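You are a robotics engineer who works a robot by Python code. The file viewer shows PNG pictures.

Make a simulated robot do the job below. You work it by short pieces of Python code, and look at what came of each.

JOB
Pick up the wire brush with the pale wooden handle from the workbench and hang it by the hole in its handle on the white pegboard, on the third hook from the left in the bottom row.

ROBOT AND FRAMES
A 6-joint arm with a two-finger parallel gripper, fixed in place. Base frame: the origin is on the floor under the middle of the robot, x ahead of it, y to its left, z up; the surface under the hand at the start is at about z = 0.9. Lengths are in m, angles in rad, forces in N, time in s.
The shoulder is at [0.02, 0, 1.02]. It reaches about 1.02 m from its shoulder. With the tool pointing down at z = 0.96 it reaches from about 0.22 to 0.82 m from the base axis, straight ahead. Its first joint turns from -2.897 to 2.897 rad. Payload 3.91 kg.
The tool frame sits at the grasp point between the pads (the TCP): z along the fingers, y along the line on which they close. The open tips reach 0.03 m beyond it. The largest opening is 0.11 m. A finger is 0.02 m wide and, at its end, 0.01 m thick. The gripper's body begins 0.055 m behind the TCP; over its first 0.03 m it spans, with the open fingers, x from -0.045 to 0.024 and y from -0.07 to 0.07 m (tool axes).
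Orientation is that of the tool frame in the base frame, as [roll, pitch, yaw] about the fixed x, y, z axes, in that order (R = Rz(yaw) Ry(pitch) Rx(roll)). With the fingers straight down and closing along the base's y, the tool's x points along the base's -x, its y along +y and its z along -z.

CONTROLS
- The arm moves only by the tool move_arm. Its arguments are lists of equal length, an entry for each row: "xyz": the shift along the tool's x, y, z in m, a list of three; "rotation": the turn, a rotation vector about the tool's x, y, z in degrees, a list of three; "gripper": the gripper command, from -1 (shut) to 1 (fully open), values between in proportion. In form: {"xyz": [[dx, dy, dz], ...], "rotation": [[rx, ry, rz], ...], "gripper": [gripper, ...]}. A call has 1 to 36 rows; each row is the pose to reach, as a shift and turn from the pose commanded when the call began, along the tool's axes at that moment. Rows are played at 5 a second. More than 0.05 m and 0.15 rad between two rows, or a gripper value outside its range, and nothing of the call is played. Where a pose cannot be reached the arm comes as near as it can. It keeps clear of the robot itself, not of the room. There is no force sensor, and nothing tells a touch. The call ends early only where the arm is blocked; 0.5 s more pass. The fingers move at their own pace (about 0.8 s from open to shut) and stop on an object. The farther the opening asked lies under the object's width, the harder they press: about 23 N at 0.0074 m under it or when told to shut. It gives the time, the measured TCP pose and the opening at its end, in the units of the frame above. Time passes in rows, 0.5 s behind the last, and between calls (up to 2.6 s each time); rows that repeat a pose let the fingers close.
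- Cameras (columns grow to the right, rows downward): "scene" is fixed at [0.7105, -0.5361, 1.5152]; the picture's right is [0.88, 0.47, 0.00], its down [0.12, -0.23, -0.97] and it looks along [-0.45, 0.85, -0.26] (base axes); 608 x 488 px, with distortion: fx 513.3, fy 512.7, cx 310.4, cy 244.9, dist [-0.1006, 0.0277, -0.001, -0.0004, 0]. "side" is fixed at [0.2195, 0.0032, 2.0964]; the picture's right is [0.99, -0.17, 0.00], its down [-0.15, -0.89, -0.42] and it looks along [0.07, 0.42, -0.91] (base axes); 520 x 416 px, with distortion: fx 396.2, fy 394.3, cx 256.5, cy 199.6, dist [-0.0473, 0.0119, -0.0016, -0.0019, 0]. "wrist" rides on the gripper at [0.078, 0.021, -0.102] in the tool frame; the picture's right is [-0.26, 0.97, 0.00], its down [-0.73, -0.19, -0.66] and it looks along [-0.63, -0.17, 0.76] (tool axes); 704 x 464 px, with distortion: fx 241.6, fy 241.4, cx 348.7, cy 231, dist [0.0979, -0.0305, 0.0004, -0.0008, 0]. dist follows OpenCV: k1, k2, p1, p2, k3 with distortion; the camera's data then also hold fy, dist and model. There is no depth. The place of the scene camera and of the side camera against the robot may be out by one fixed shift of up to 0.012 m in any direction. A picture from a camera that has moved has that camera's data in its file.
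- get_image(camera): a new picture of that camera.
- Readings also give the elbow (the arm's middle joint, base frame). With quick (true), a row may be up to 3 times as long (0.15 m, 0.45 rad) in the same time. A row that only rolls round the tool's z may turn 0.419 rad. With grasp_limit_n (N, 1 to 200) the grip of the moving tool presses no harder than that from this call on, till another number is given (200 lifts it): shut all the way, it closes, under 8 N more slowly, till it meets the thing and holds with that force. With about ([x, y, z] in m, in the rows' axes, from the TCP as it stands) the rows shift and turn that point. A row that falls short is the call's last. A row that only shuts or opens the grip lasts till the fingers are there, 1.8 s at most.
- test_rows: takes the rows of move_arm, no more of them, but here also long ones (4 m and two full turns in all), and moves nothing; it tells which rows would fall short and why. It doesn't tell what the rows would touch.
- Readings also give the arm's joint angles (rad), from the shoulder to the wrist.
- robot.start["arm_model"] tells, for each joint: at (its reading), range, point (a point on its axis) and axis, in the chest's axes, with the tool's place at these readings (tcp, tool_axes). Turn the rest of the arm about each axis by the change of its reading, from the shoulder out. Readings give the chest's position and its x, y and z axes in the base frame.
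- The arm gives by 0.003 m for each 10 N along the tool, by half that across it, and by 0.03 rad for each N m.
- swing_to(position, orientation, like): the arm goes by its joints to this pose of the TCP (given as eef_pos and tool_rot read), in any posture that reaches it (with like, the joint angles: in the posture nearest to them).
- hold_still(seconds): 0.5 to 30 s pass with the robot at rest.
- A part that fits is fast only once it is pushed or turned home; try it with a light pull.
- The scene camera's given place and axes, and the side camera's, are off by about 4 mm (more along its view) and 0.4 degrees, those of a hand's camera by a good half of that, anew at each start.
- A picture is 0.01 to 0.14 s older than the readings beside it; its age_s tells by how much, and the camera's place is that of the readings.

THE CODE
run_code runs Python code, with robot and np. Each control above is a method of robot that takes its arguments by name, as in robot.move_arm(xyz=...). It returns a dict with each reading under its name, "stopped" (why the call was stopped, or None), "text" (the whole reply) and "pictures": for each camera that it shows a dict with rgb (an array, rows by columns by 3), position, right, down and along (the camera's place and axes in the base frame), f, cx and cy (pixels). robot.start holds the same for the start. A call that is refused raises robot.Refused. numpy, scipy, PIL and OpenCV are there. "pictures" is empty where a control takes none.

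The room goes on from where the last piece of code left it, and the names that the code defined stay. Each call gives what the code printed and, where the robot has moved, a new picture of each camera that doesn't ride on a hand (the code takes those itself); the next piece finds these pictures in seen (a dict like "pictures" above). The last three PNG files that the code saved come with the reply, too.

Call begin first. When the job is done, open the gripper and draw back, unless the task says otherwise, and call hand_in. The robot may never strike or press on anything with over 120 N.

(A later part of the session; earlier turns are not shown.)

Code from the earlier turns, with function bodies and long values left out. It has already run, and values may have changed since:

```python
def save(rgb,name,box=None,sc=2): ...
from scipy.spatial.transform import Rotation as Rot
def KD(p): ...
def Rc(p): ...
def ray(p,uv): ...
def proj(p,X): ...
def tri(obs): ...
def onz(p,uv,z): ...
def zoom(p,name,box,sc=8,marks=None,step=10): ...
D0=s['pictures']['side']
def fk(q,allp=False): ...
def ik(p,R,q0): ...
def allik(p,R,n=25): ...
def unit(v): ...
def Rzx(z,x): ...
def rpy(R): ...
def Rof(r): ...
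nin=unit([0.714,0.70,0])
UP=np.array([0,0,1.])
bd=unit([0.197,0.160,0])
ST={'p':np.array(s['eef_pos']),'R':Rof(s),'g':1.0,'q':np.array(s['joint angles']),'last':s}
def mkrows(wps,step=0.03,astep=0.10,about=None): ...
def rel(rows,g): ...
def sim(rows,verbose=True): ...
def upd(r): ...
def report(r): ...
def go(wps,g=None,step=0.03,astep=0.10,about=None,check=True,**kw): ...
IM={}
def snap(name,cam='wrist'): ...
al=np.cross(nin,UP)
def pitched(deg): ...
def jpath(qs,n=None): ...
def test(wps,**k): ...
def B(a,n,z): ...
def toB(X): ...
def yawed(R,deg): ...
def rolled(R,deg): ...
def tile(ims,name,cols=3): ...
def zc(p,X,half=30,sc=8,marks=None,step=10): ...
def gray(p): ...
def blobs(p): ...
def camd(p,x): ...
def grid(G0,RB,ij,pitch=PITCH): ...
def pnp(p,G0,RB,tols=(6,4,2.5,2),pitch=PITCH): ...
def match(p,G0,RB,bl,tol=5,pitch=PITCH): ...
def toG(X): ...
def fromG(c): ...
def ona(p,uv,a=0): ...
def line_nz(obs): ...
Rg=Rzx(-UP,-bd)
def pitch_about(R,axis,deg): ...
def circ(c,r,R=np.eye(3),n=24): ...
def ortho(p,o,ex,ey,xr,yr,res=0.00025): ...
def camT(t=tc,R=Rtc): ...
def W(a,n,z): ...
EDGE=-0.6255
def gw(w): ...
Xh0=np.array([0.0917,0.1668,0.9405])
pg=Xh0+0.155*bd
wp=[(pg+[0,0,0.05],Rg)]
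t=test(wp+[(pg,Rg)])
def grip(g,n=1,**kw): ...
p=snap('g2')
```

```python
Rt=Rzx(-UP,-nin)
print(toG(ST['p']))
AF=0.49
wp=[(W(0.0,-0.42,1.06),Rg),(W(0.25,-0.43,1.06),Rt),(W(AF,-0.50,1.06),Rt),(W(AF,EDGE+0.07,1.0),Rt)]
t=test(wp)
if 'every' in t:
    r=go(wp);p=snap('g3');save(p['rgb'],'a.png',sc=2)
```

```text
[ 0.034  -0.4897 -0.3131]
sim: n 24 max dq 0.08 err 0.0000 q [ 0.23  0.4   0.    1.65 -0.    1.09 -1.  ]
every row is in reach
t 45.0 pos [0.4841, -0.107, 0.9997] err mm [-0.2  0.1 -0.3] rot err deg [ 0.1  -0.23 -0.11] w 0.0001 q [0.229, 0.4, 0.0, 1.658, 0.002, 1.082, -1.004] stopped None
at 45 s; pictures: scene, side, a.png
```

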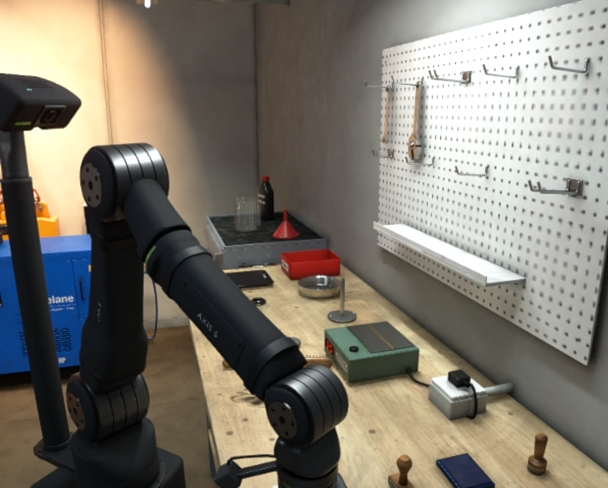

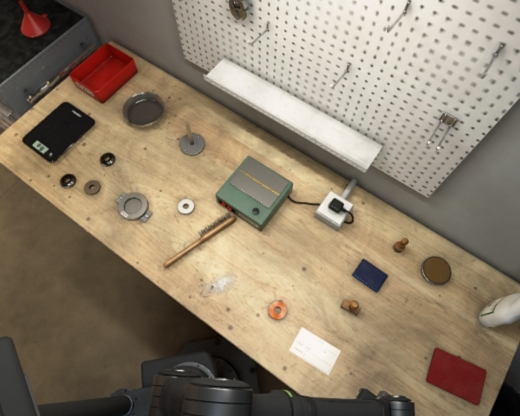

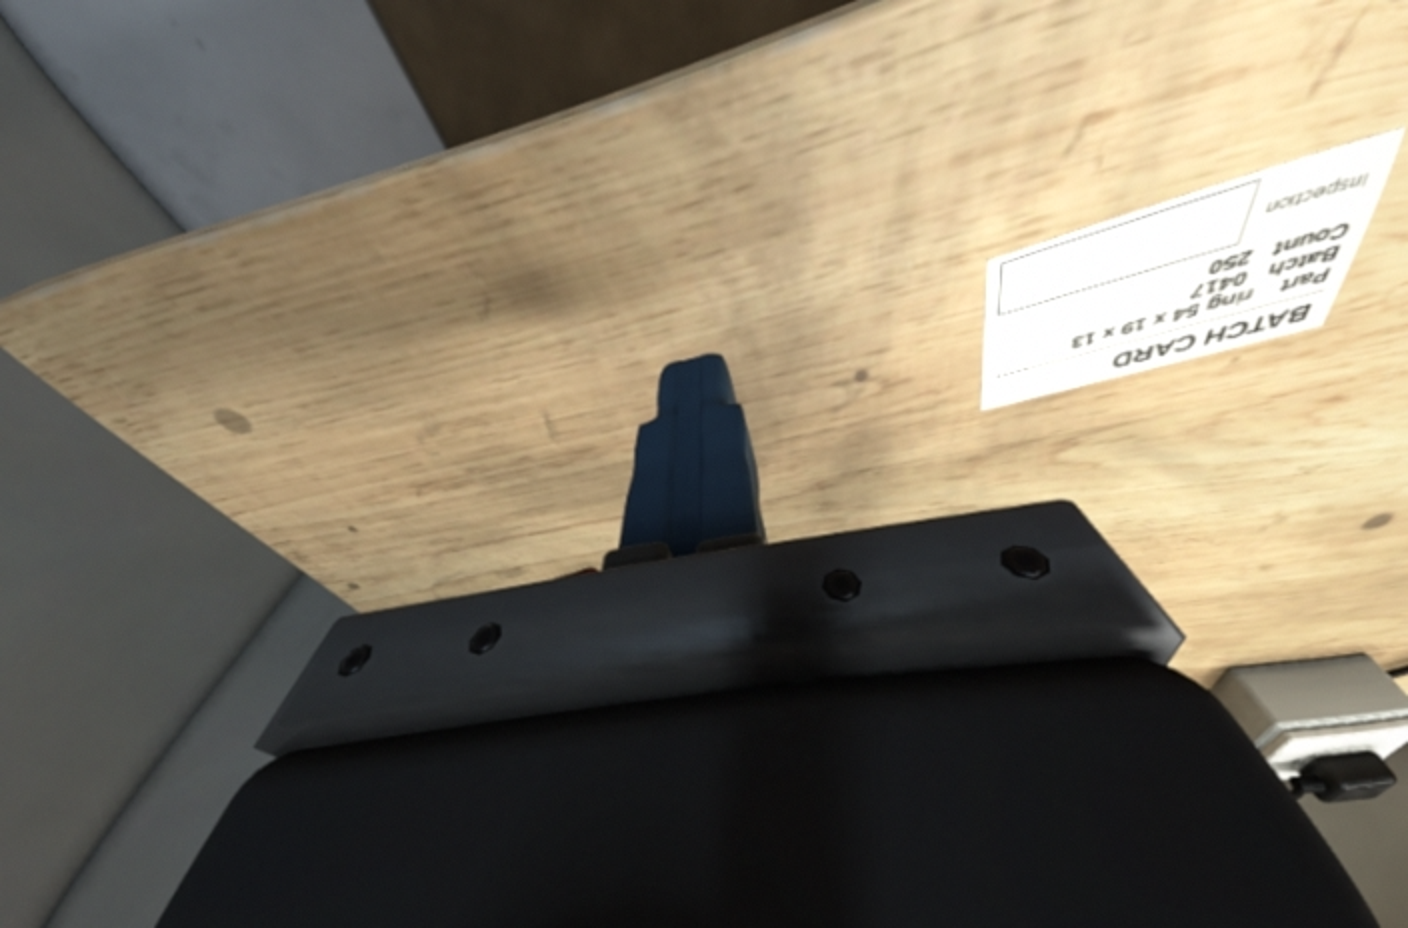

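```python
D1=seen['side'];S1=seen['scene']
tile([zoom(D0,None,(100,130,320,340),4,step=20),zoom(D1,None,(100,130,320,340),4,step=20)],'a.png',2)
tile([zoom(IM['g1'],None,(230,0,450,290),3.5,step=20),zoom(IM['g2'],None,(230,0,450,290),3.5,step=20)],'b.png',2)
d=np.abs(np.asarray(D1['rgb']).astype(float)-np.asarray(D0['rgb'])).mean(2)
save(np.clip(d*4,0,255),'c.png',sc=2)
print(ST['last']['text'])
```

```text
time_s: 45.0
eef_pos: [0.4841, -0.107, 0.9997]
tool_rot: [-3.14, 0.004, -2.368]
grip_width: 0.0001
joint angles: [0.229, 0.4, 0.0, 1.658, 0.002, 1.082, -1.004]
elbow: [0.1517, -0.0288, 1.4174]
joints allow a turn about the tool's z of: [4.014, -1.92]
chest position: [-0.0, -0.0003, 1.0196]
chest axes: [[1.0, 0.0, 0.0], [0.0, 1.0, 0.0], [0.0, 0.0, 1.0]]
at 45 s; pictures: a.png, b.png, c.png
```

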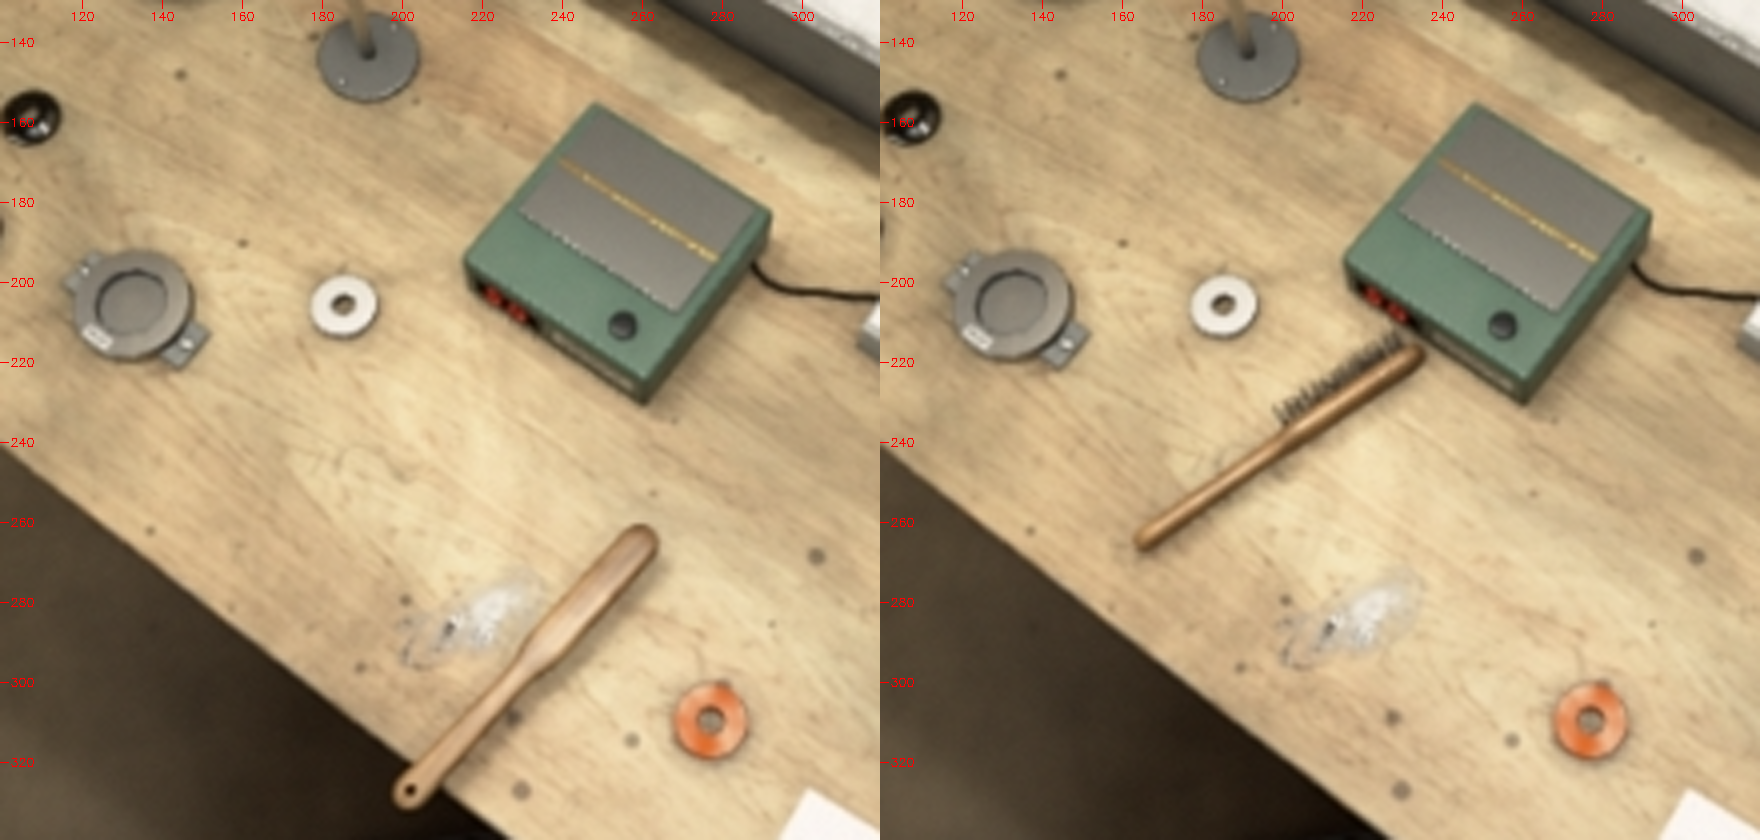

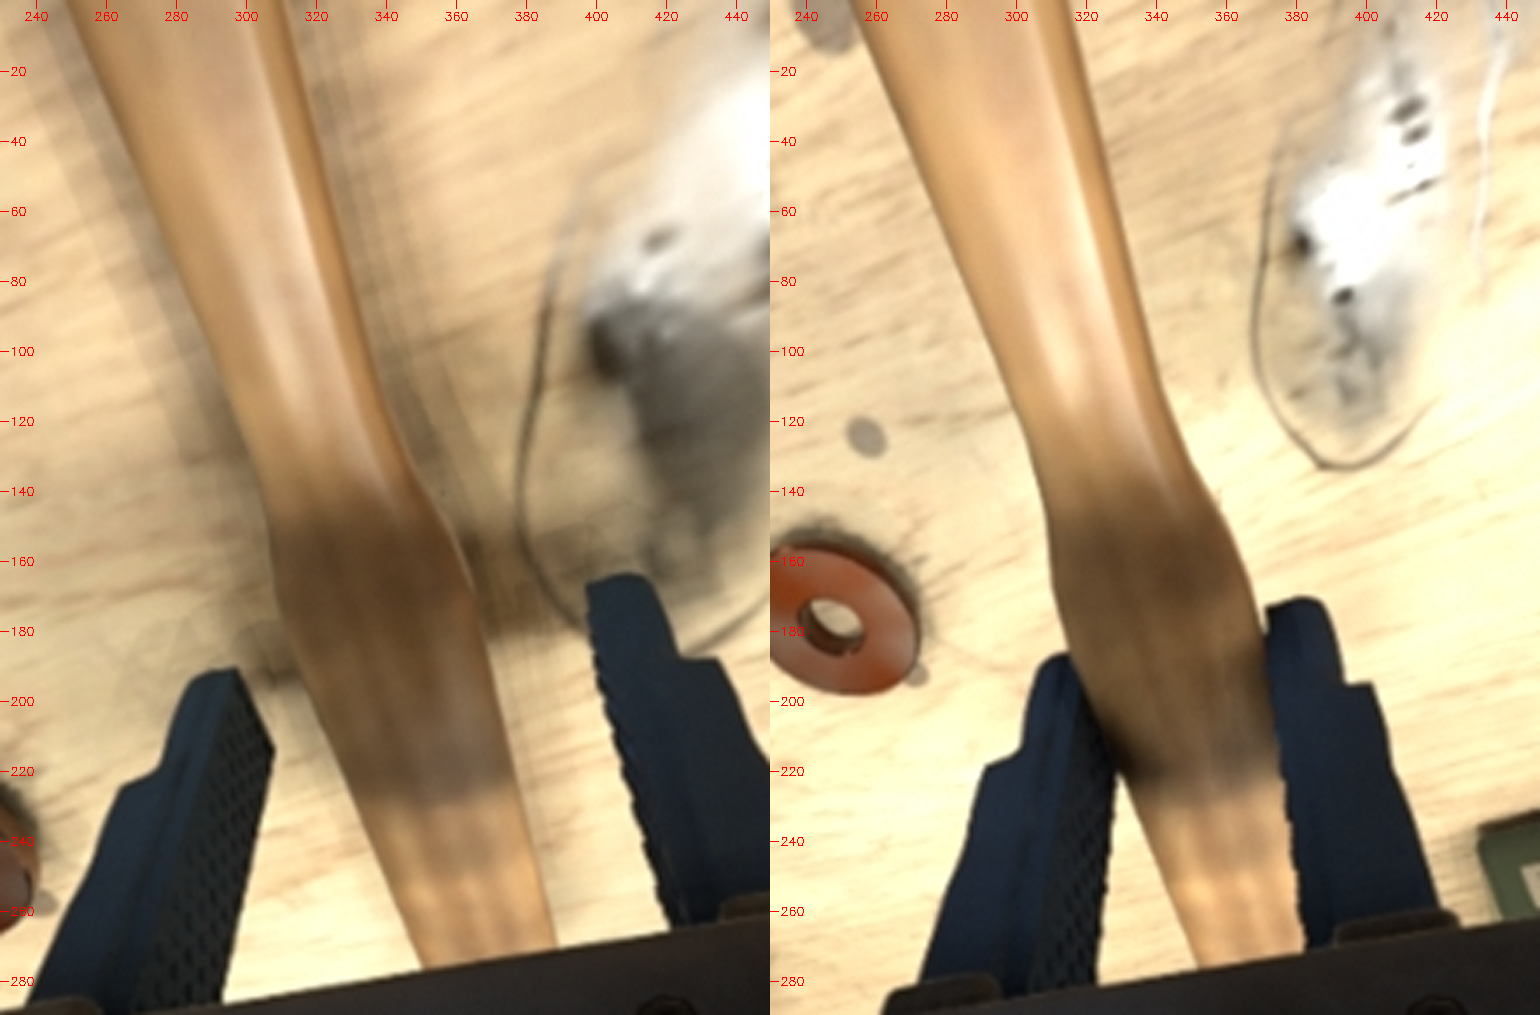

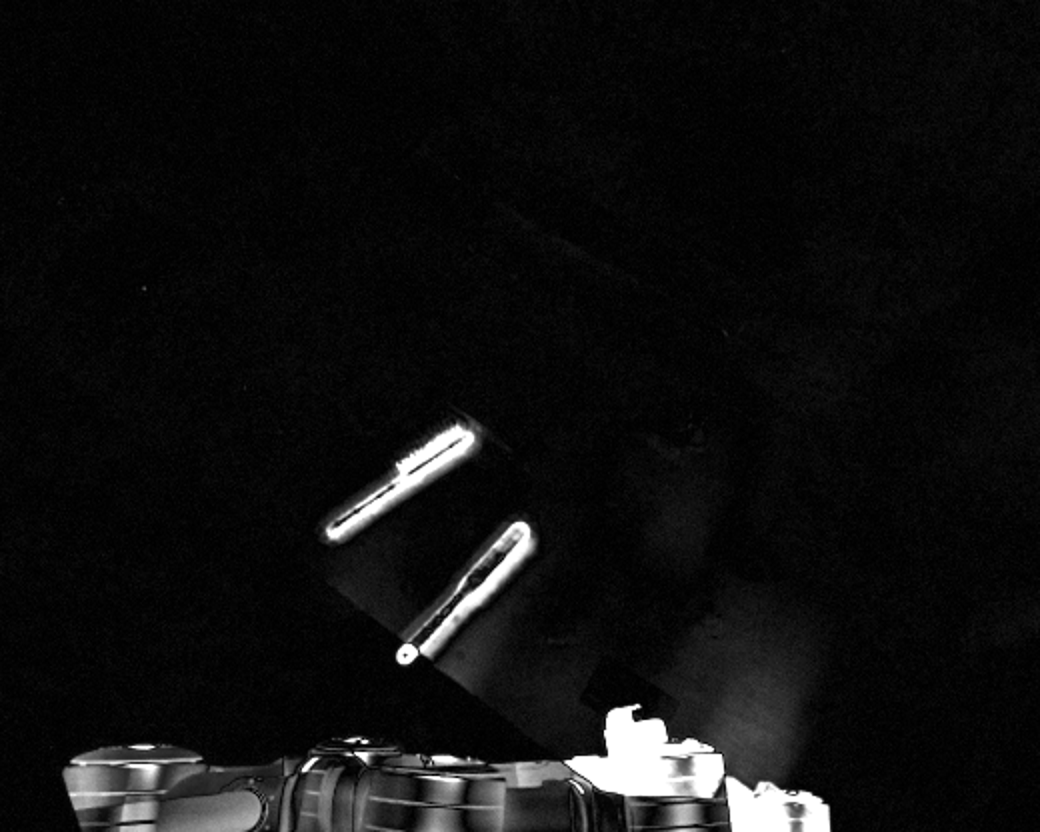

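```python
E1=onz(D1,(164,266),0.915);E2=onz(D1,(235,217),0.915);print(E1,E2,toG(E1),toG(E2),np.linalg.norm(E2-E1))
bd2=unit(E2-E1);bl2=np.cross(UP,bd2)
Rg2=Rzx(-UP,-bd2)
pv=E1+0.085*bd2;pv[2]=1.02
wp=[(W(AF,-0.50,1.08),Rt),(W(0.2,-0.43,1.08),Rt),(W(0.0,-0.45,1.07),Rg2),(pv,Rg2)]
t=test(wp)
if 'every' in t:
    r=go(wp,g=1.0);p=snap('c1');save(p['rgb'],'a.png',sc=2)
```

```text
[-0.0059  0.3701  0.915 ] [0.2316 0.4958 0.915 ] [-0.194  -0.5714 -0.4561] [-0.1174 -0.3138 -0.4561] 0.26876824401543836
sim: n 28 max dq 0.12 err 0.0000 q [-1.45  0.24  0.    1.8   0.    1.1   0.96]
every row is in reach
t 51.0 pos [0.0687, 0.4102, 1.0181] err mm [-0.5  0.3 -1.9] rot err deg [-0.13 -0.07  0.22] w 0.1097 q [-1.452, 0.244, 0.0, 1.806, -0.002, 1.091, 0.962] stopped None
at 51 s; pictures: scene, side, a.png
```

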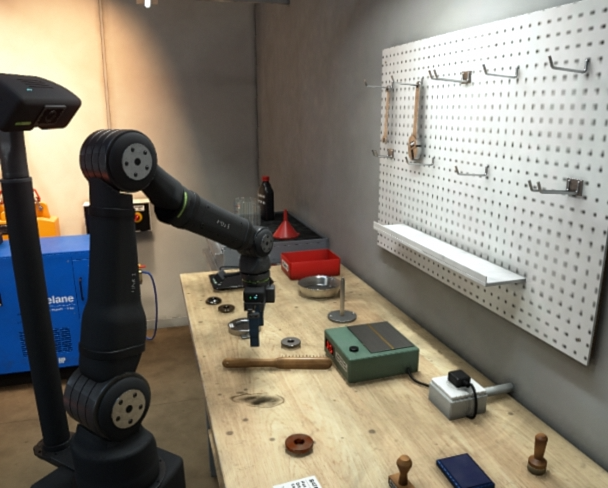

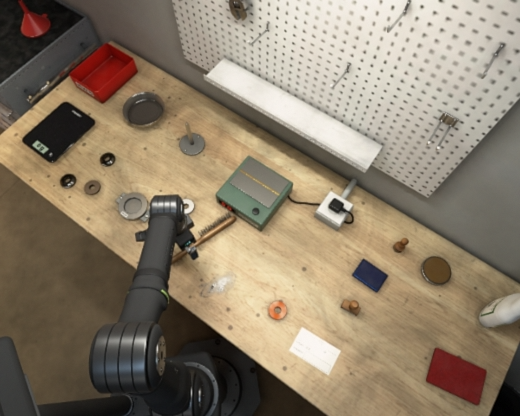

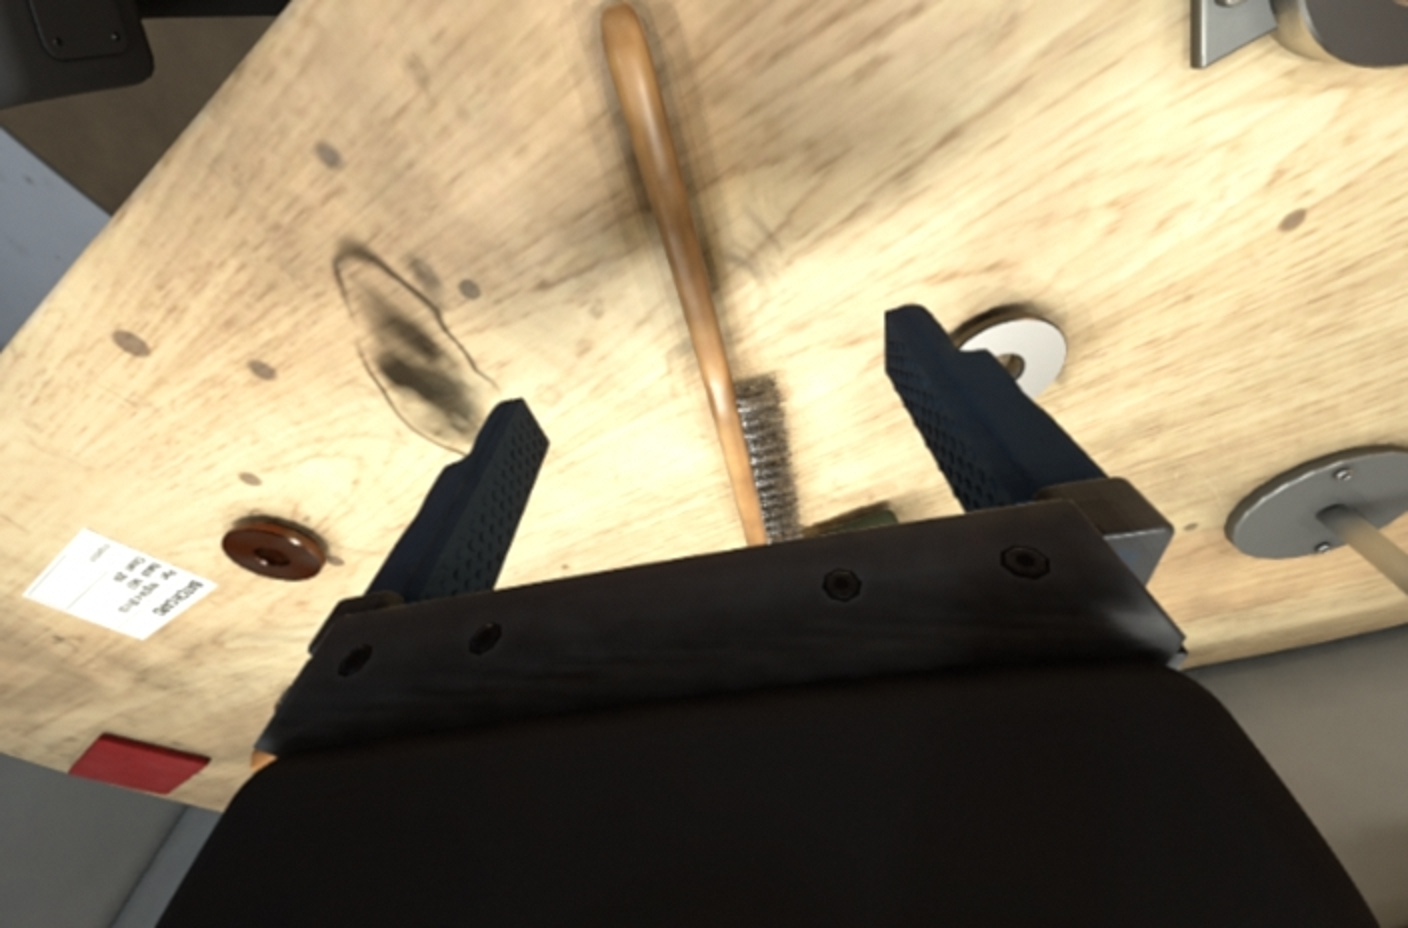

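```python
pv2=E1+0.17*bd2+0.021*bl2*(-1);pv2[2]=1.02
r=go([(pv2,Rg2)]);p=snap('c2');save(p['rgb'],'a.png',sc=2)
pv3=E1+0.06*bd2+0.021*bl2*(-1);pv3[2]=0.985
r=go([(pv3,Rg2)]);p=snap('c3')
o=E1.copy();o[2]=0.915
tile([ortho(IM[k],o,bd2,bl2,(-0.02,0.30),(-0.03,0.05),0.0002) for k in('c1','c2','c3')],'b.png',1)
zoom(seen['scene'],'c.png',(210,330,360,390),9);
```

```text
t 52.1 pos [0.1535, 0.4315, 1.0182] err mm [-0.7  0.4 -1.8] rot err deg [-0.11  0.14  0.51] w 0.1097 q [-1.272, 0.328, 0.0, 1.702, 0.003, 1.114, 0.778] stopped None
t 53.2 pos [0.0559, 0.3765, 0.984] err mm [-1.  -3.1 -1. ] rot err deg [ 0.05 -0.17  0.39] w 0.1097 q [-1.475, 0.225, 0.0, 1.937, -0.002, 0.981, 0.984] stopped None
at 53 s; pictures: scene, side, a.png, b.png, c.png
```

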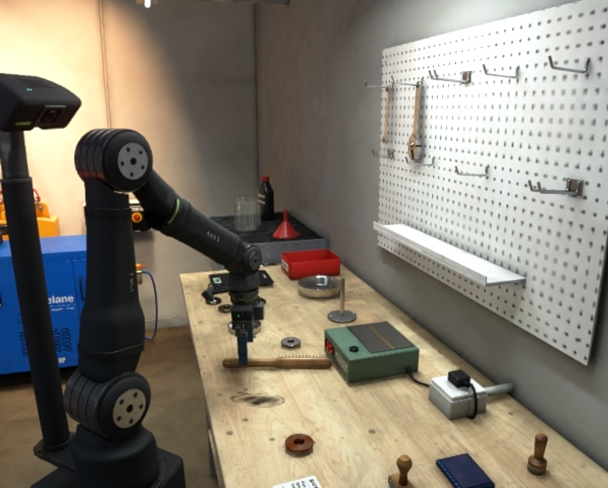

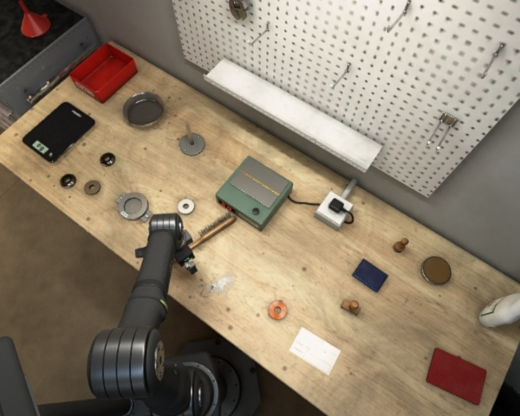

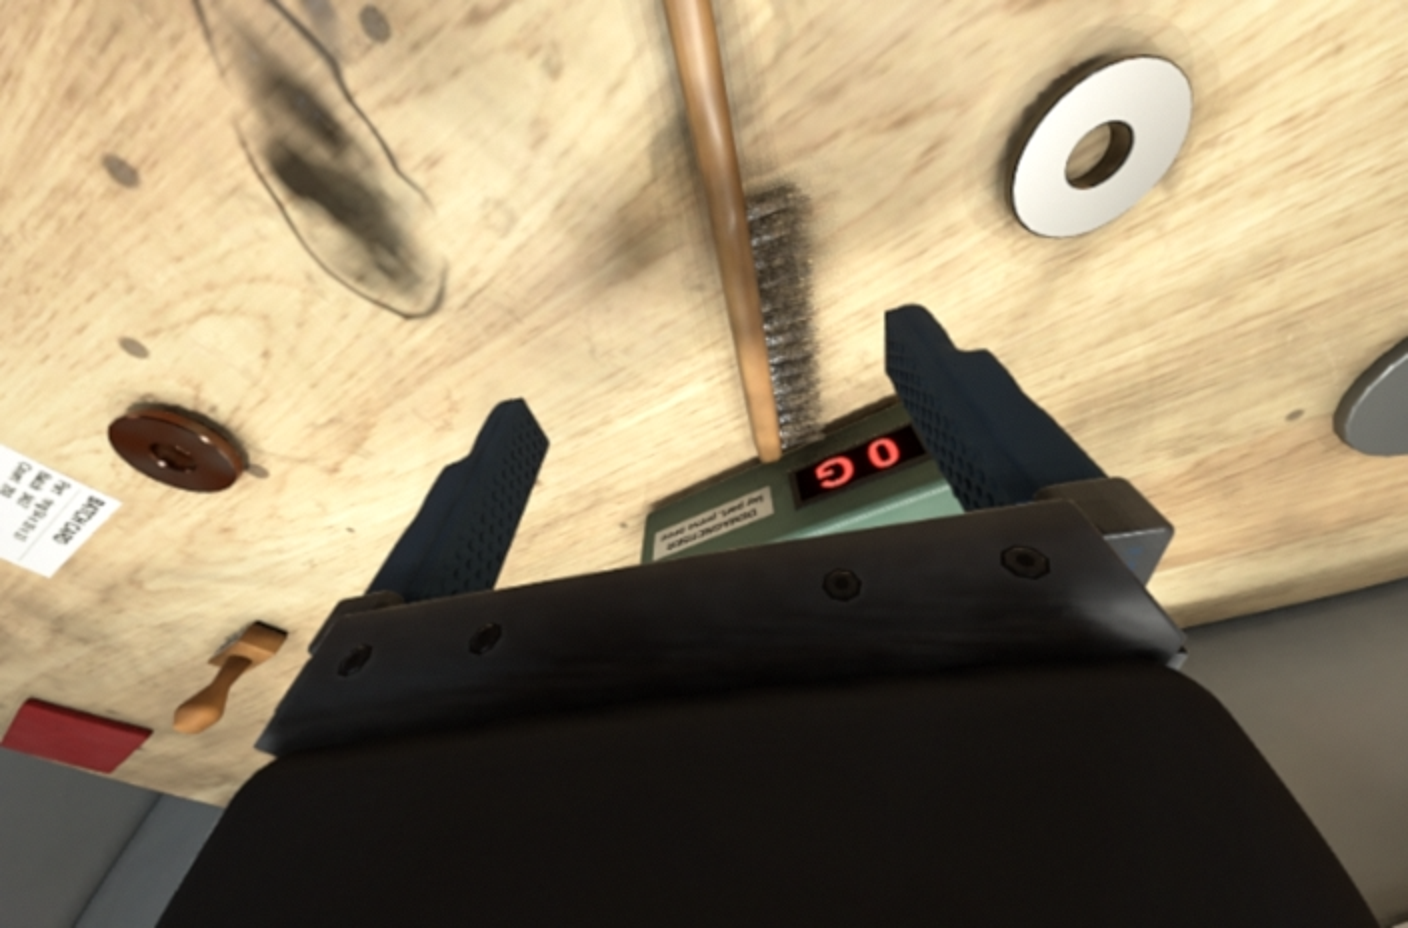

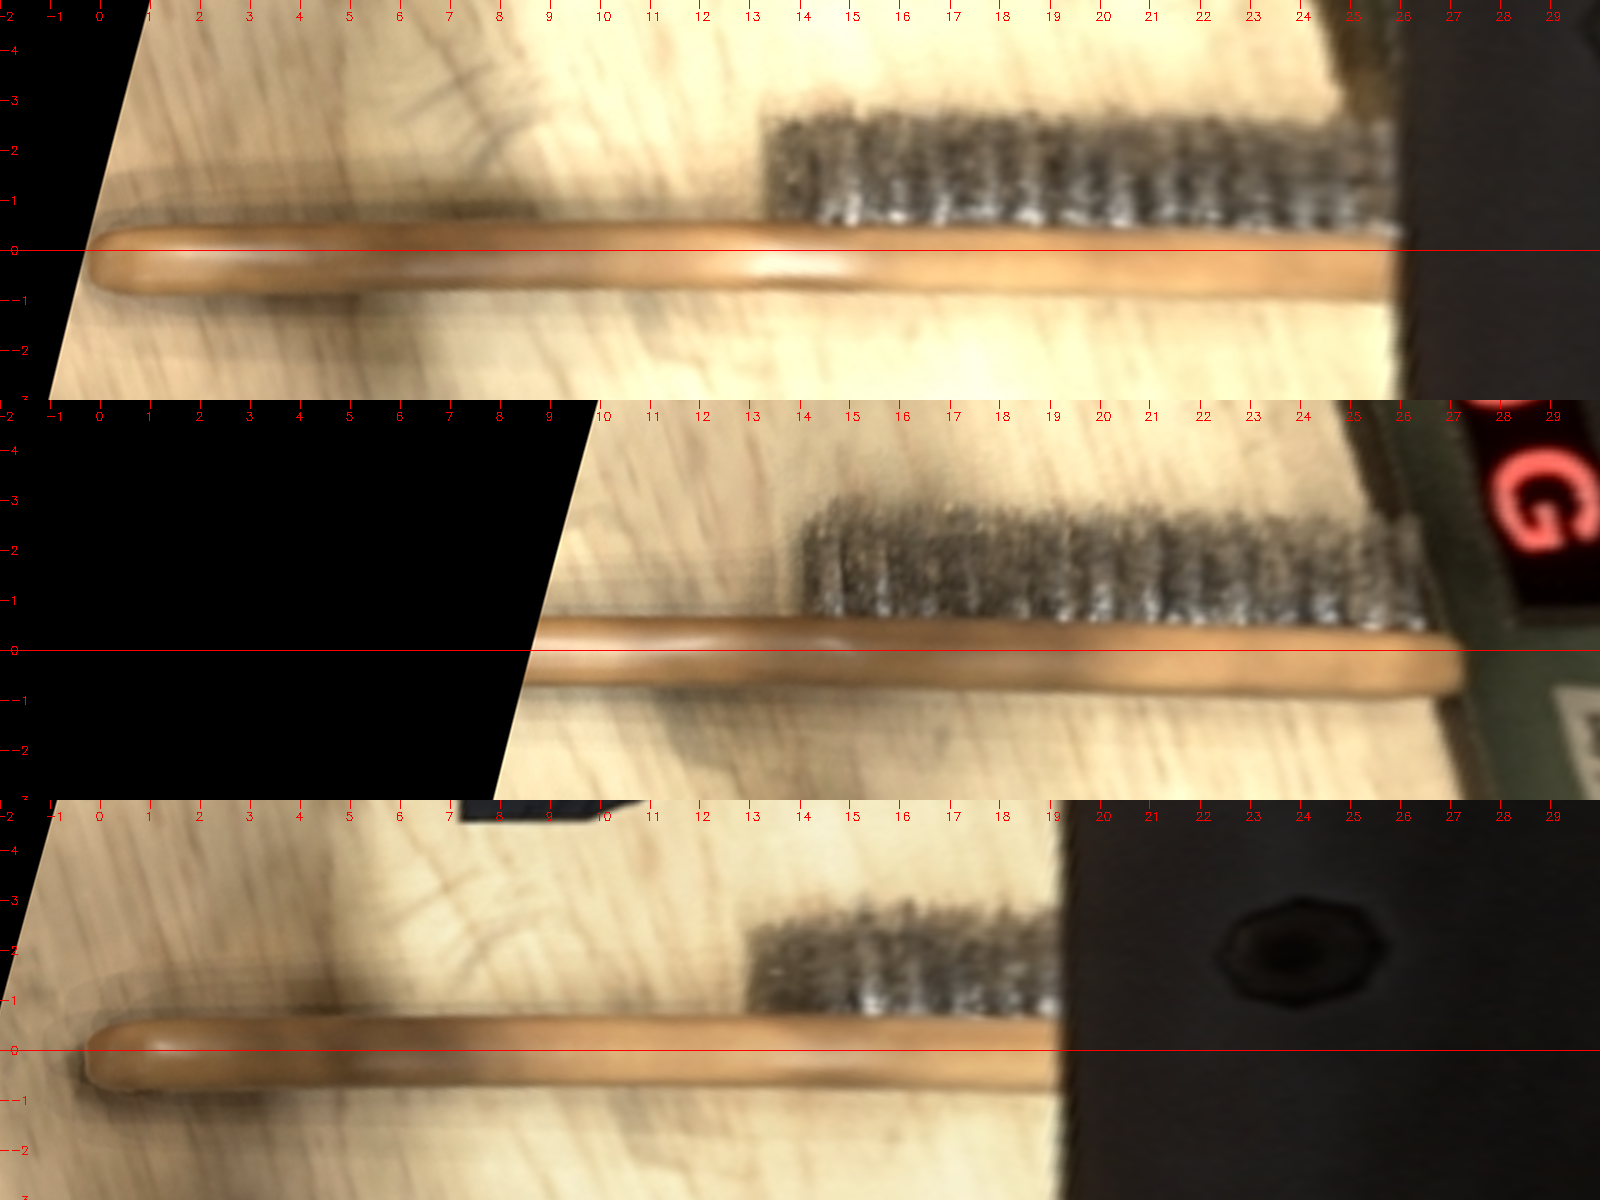

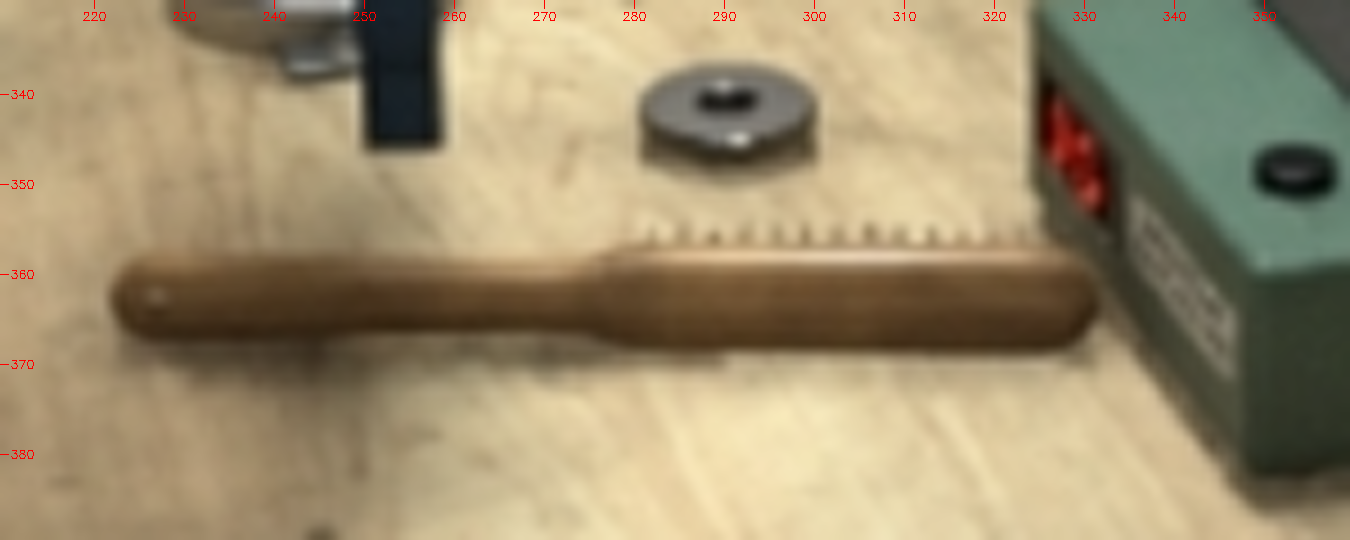

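```python
beta=np.radians(25)
zt=-UP*np.cos(beta)+bd2*np.sin(beta)
Rk=Rzx(zt,-bd2)
SG=0.085
gp=E1+SG*bd2;gp[2]=0.915
AB=np.array([0,0,0.022])
pk=gp-Rk@AB
Rbr=np.array([bd2,bl2,UP]).T   # brush frame now: u, bristle dir, up
Trel=Rbr.T@Rk
def box(xr,yr,zr,n=5):
    return np.array([(x,y,z) for x in np.linspace(*xr,n) for y in np.linspace(*yr,n) for z in np.linspace(*zr,n)])
def gcloud(w):
    return np.r_[box((-.01,.01),(w/2,w/2+.01),(0.01,.03)),box((-.01,.01),(-w/2-.01,-w/2),(0.01,.03)),box((-.012,.012),(w/2,w/2+.02),(-.055,.01)),box((-.012,.012),(-w/2-.02,-w/2),(-.055,.01)),
      box((-.045,.024),(-.07,.07),(-.085,-.055)),box((-.055,.055),(-.07,.07),(-.14,-.085)),box((.05,.11),(-.01,.05),(-.135,-.08)),box((-.06,.06),(-.06,.06),(-.26,-.14))]
def bench_clear(p,R,w=0.013):
    P=gcloud(w)@R.T+p;dn=EDGE-toG(P)[:,1];dz=P[:,2]-0.901
    d=np.where((dn>0)&(dz>0),np.hypot(dn,dz),np.maximum(dn,dz));return d.min()
def poseB(a,n,z,phi,roll):
    Rb=yawed(np.array([nin,-al,UP]).T,-phi)@Rot.from_rotvec([np.radians(roll),0,0]).as_matrix()
    R=Rb@Trel;return W(a,n,z)-R@AB,R
print('pick clear',bench_clear(pk,Rk,0.04),ik(pk,Rk,ST['q']))
PHI=30;NG=EDGE-0.03*np.cos(np.radians(PHI))
q=np.array([0.3,.4,0,1.8,0,.9,-1])
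for roll in (0,15,30,45,60,75,90):
    p,R=poseB(0.44,NG,0.945,PHI,roll);q,e=ik(p,R,q);print(roll,np.round(q,2),round(e,4),round(bench_clear(p,R),4))
p,R=poseB(0.44,NG,0.908,PHI,90);q,e=ik(p,R,q);print(np.round(q,2),round(e,4),round(bench_clear(p,R,0.04),4))
p=p-0.08*R[:,2];q,e=ik(p,R,q);print(np.round(q,2),round(e,4),round(bench_clear(p,R,0.04),4))
t=test([(pk-0.05*zt,Rk),(pk,Rk)])
```

```text
pick clear 0.00252335508629975 (array([-1.6679,  0.3298,  0.    ,  2.0337, -0.643 ,  0.7102,  1.6619]), np.float64(1.337053134061309e-12))
0 [ 0.54  0.15  0.    2.15  0.56  0.6  -1.23] 0.0 0.0394
15 [ 0.65  0.25  0.    2.05  0.67  0.87 -1.3 ] 0.0 0.0429
30 [ 0.73  0.37  0.    1.96  0.74  1.11 -1.3 ] 0.0 0.0395
45 [ 0.78  0.5   0.    1.88  0.79  1.33 -1.28] 0.0 0.0362
60 [ 0.82  0.64  0.    1.81  0.84  1.53 -1.25] 0.0 0.0335
75 [ 0.84  0.77  0.    1.76  0.9   1.72 -1.2 ] 0.0 0.0316
90 [ 0.85  0.89  0.    1.73  0.98  1.88 -1.14] 0.0 0.0307
[ 0.85  0.98  0.    1.7   0.96  1.85 -1.2 ] 0.0 0.0137
[ 0.97  1.03  0.    1.54  0.87  1.96 -1.14] 0.0 0.0792
sim: n 7 max dq 0.14 err 0.0000 q [-1.67  0.33  0.    2.03 -0.64  0.71  1.66]
every row is in reach
at 53 s; pictures: scene, side
```

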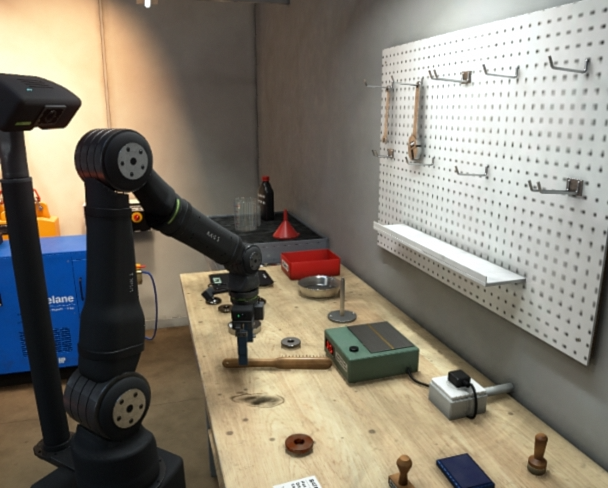

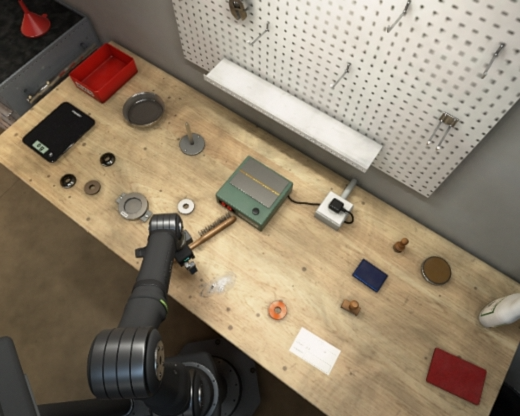

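```python
r=go([(pk-0.05*zt,Rk)],g=gw(0.045),step=0.02)
r=go([(pk-0.01*zt,Rk)],step=0.012)
r=go([(pk,Rk)],step=0.004)
p=snap('c4');save(p['rgb'],'a.png',sc=2)
p=snap('c4s','scene');zoom(p,'b.png',(190,300,350,390),8);
```

```text
t 54.7 pos [0.0414, 0.3954, 0.9806] err mm [-0.9 -0.2  0.3] rot err deg [0.06 0.18 0.28] w 0.0448 q [-1.724, 0.22, 0.0, 2.016, -0.565, 0.834, 1.606] stopped None
t 55.8 pos [0.056, 0.4037, 0.944] err mm [-1.3  0.2 -0. ] rot err deg [0.   0.28 0.28] w 0.0448 q [-1.679, 0.305, 0.0, 2.033, -0.621, 0.731, 1.644] stopped None
t 56.7 pos [0.0611, 0.4055, 0.936] err mm [ 0.1 -0.   1.1] rot err deg [0.   0.28 0.28] w 0.0448 q [-1.665, 0.328, 0.0, 2.035, -0.637, 0.707, 1.653] stopped None
at 57 s; pictures: scene, side, a.png, b.png
```

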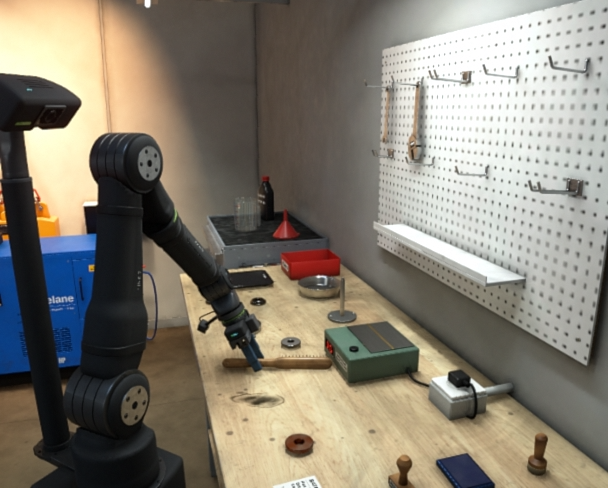

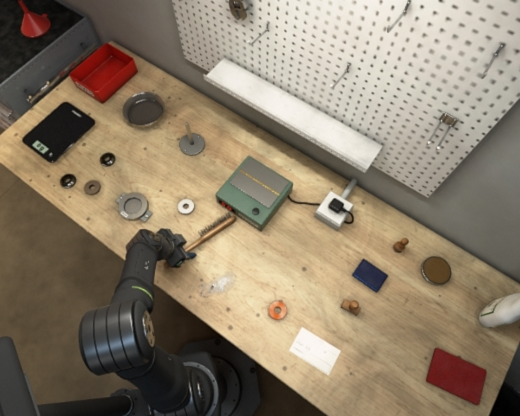

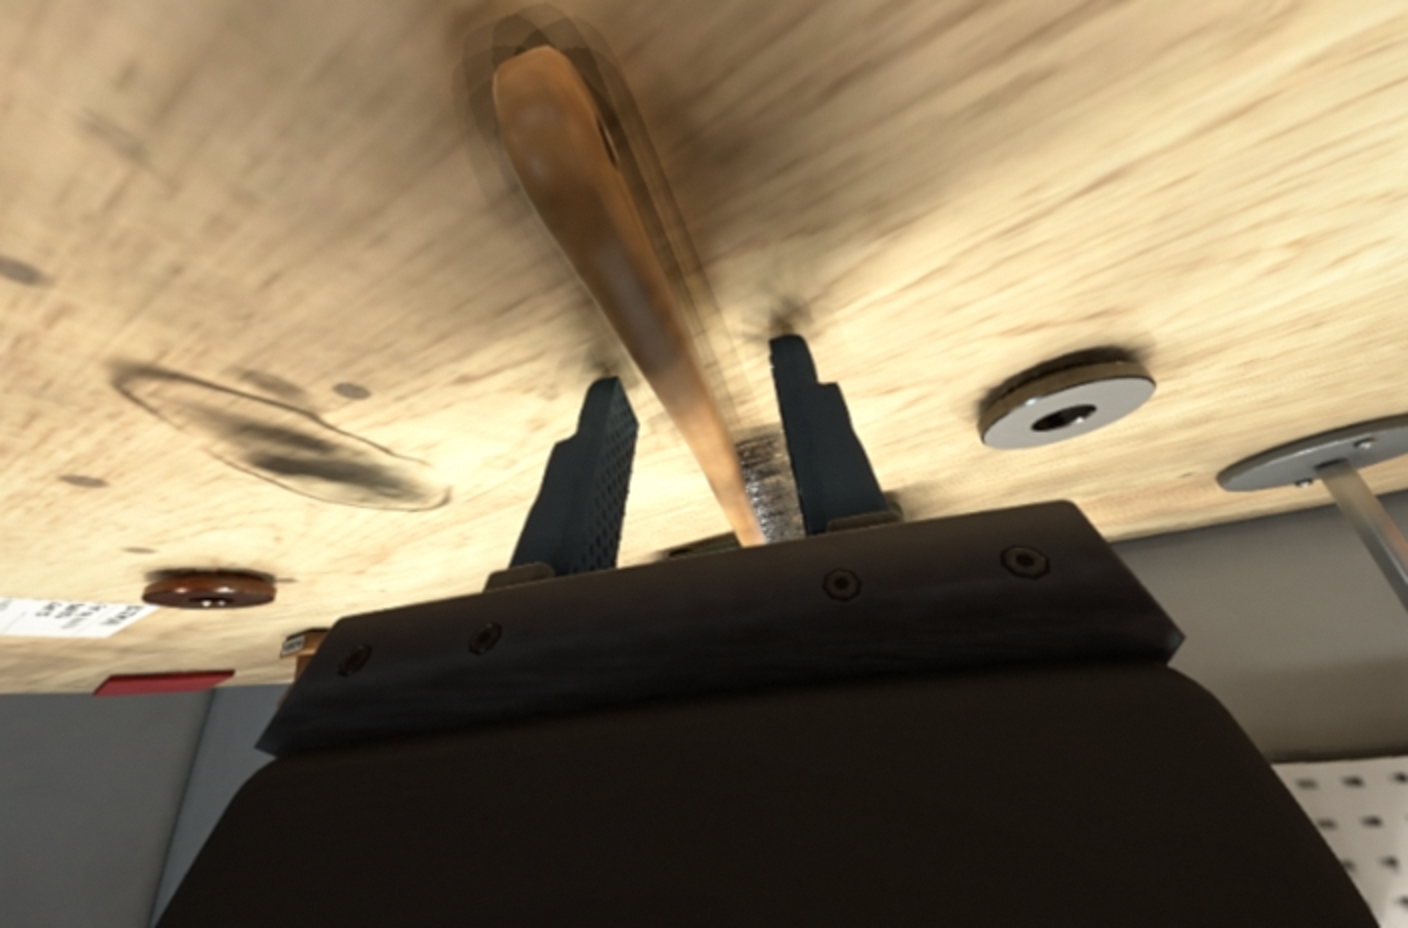

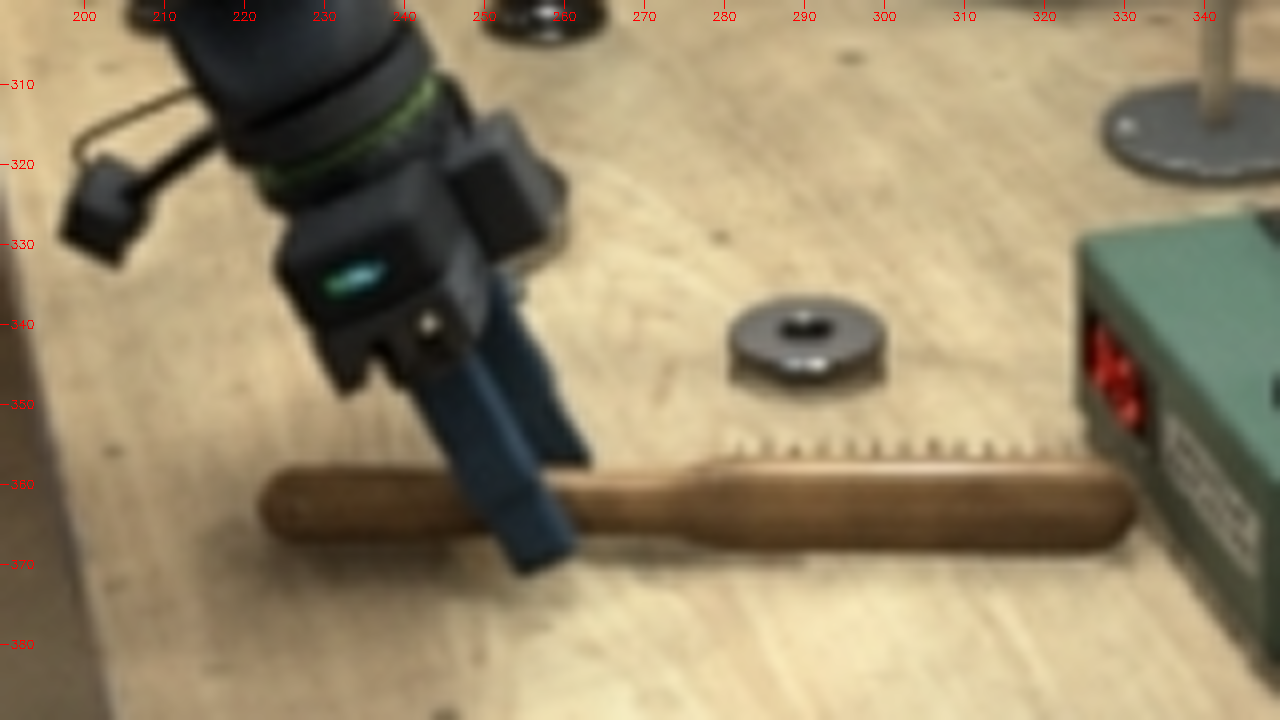

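```python
pk2=pk-np.array([0,0,0.002])
r=go([(pk2,Rk)])
r=grip(gw(0.022),2)
r=grip(-1,4)
p=snap('c5')
r=go([(pk2+[0,0,0.004]-0.003*bd2,Rk),(pk2+[0,0,0.015]-0.02*bd2,Rk)],step=0.005)
p=snap('c6')
r=robot.hold_still(seconds=3);upd(r);report(r)
p=snap('c7')
tile([zoom(IM[k],None,(220,0,450,290),2.7,step=20) for k in('c5','c6','c7')],'a.png')
p=snap('c7s','scene');zoom(p,'b.png',(190,300,350,390),8);
```

```text
t 57.3 pos [0.0606, 0.406, 0.9317] err mm [-0.4  0.5 -1.2] rot err deg [0.   0.28 0.28] w 0.0448 q [-1.665, 0.335, 0.0, 2.037, -0.644, 0.7, 1.662] stopped None
t 58.2 pos [0.0606, 0.406, 0.9317] err mm [-0.4  0.5 -1.2] rot err deg [0.   0.28 0.28] w 0.0221 q [-1.665, 0.335, 0.0, 2.037, -0.644, 0.7, 1.662] stopped None
t 59.6 pos [0.0606, 0.4059, 0.9317] err mm [-0.4  0.4 -1.2] rot err deg [0.04 0.11 0.09] w 0.0132 q [-1.665, 0.335, 0.0, 2.037, -0.642, 0.702, 1.663] stopped None
t 61.3 pos [0.0443, 0.3959, 0.9475] err mm [ 1.  -0.3 -0.4] rot err deg [0.14 0.03 0.17] w 0.0131 q [-1.717, 0.288, 0.0, 2.046, -0.621, 0.752, 1.676] stopped None
t 64.3 pos [0.0444, 0.396, 0.9473] err mm [ 1.1 -0.2 -0.6] rot err deg [0.09 0.01 0.26] w 0.0131 q [-1.717, 0.288, 0.0, 2.046, -0.62, 0.752, 1.676] stopped None
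at 64 s; pictures: scene, side, a.png, b.png
```

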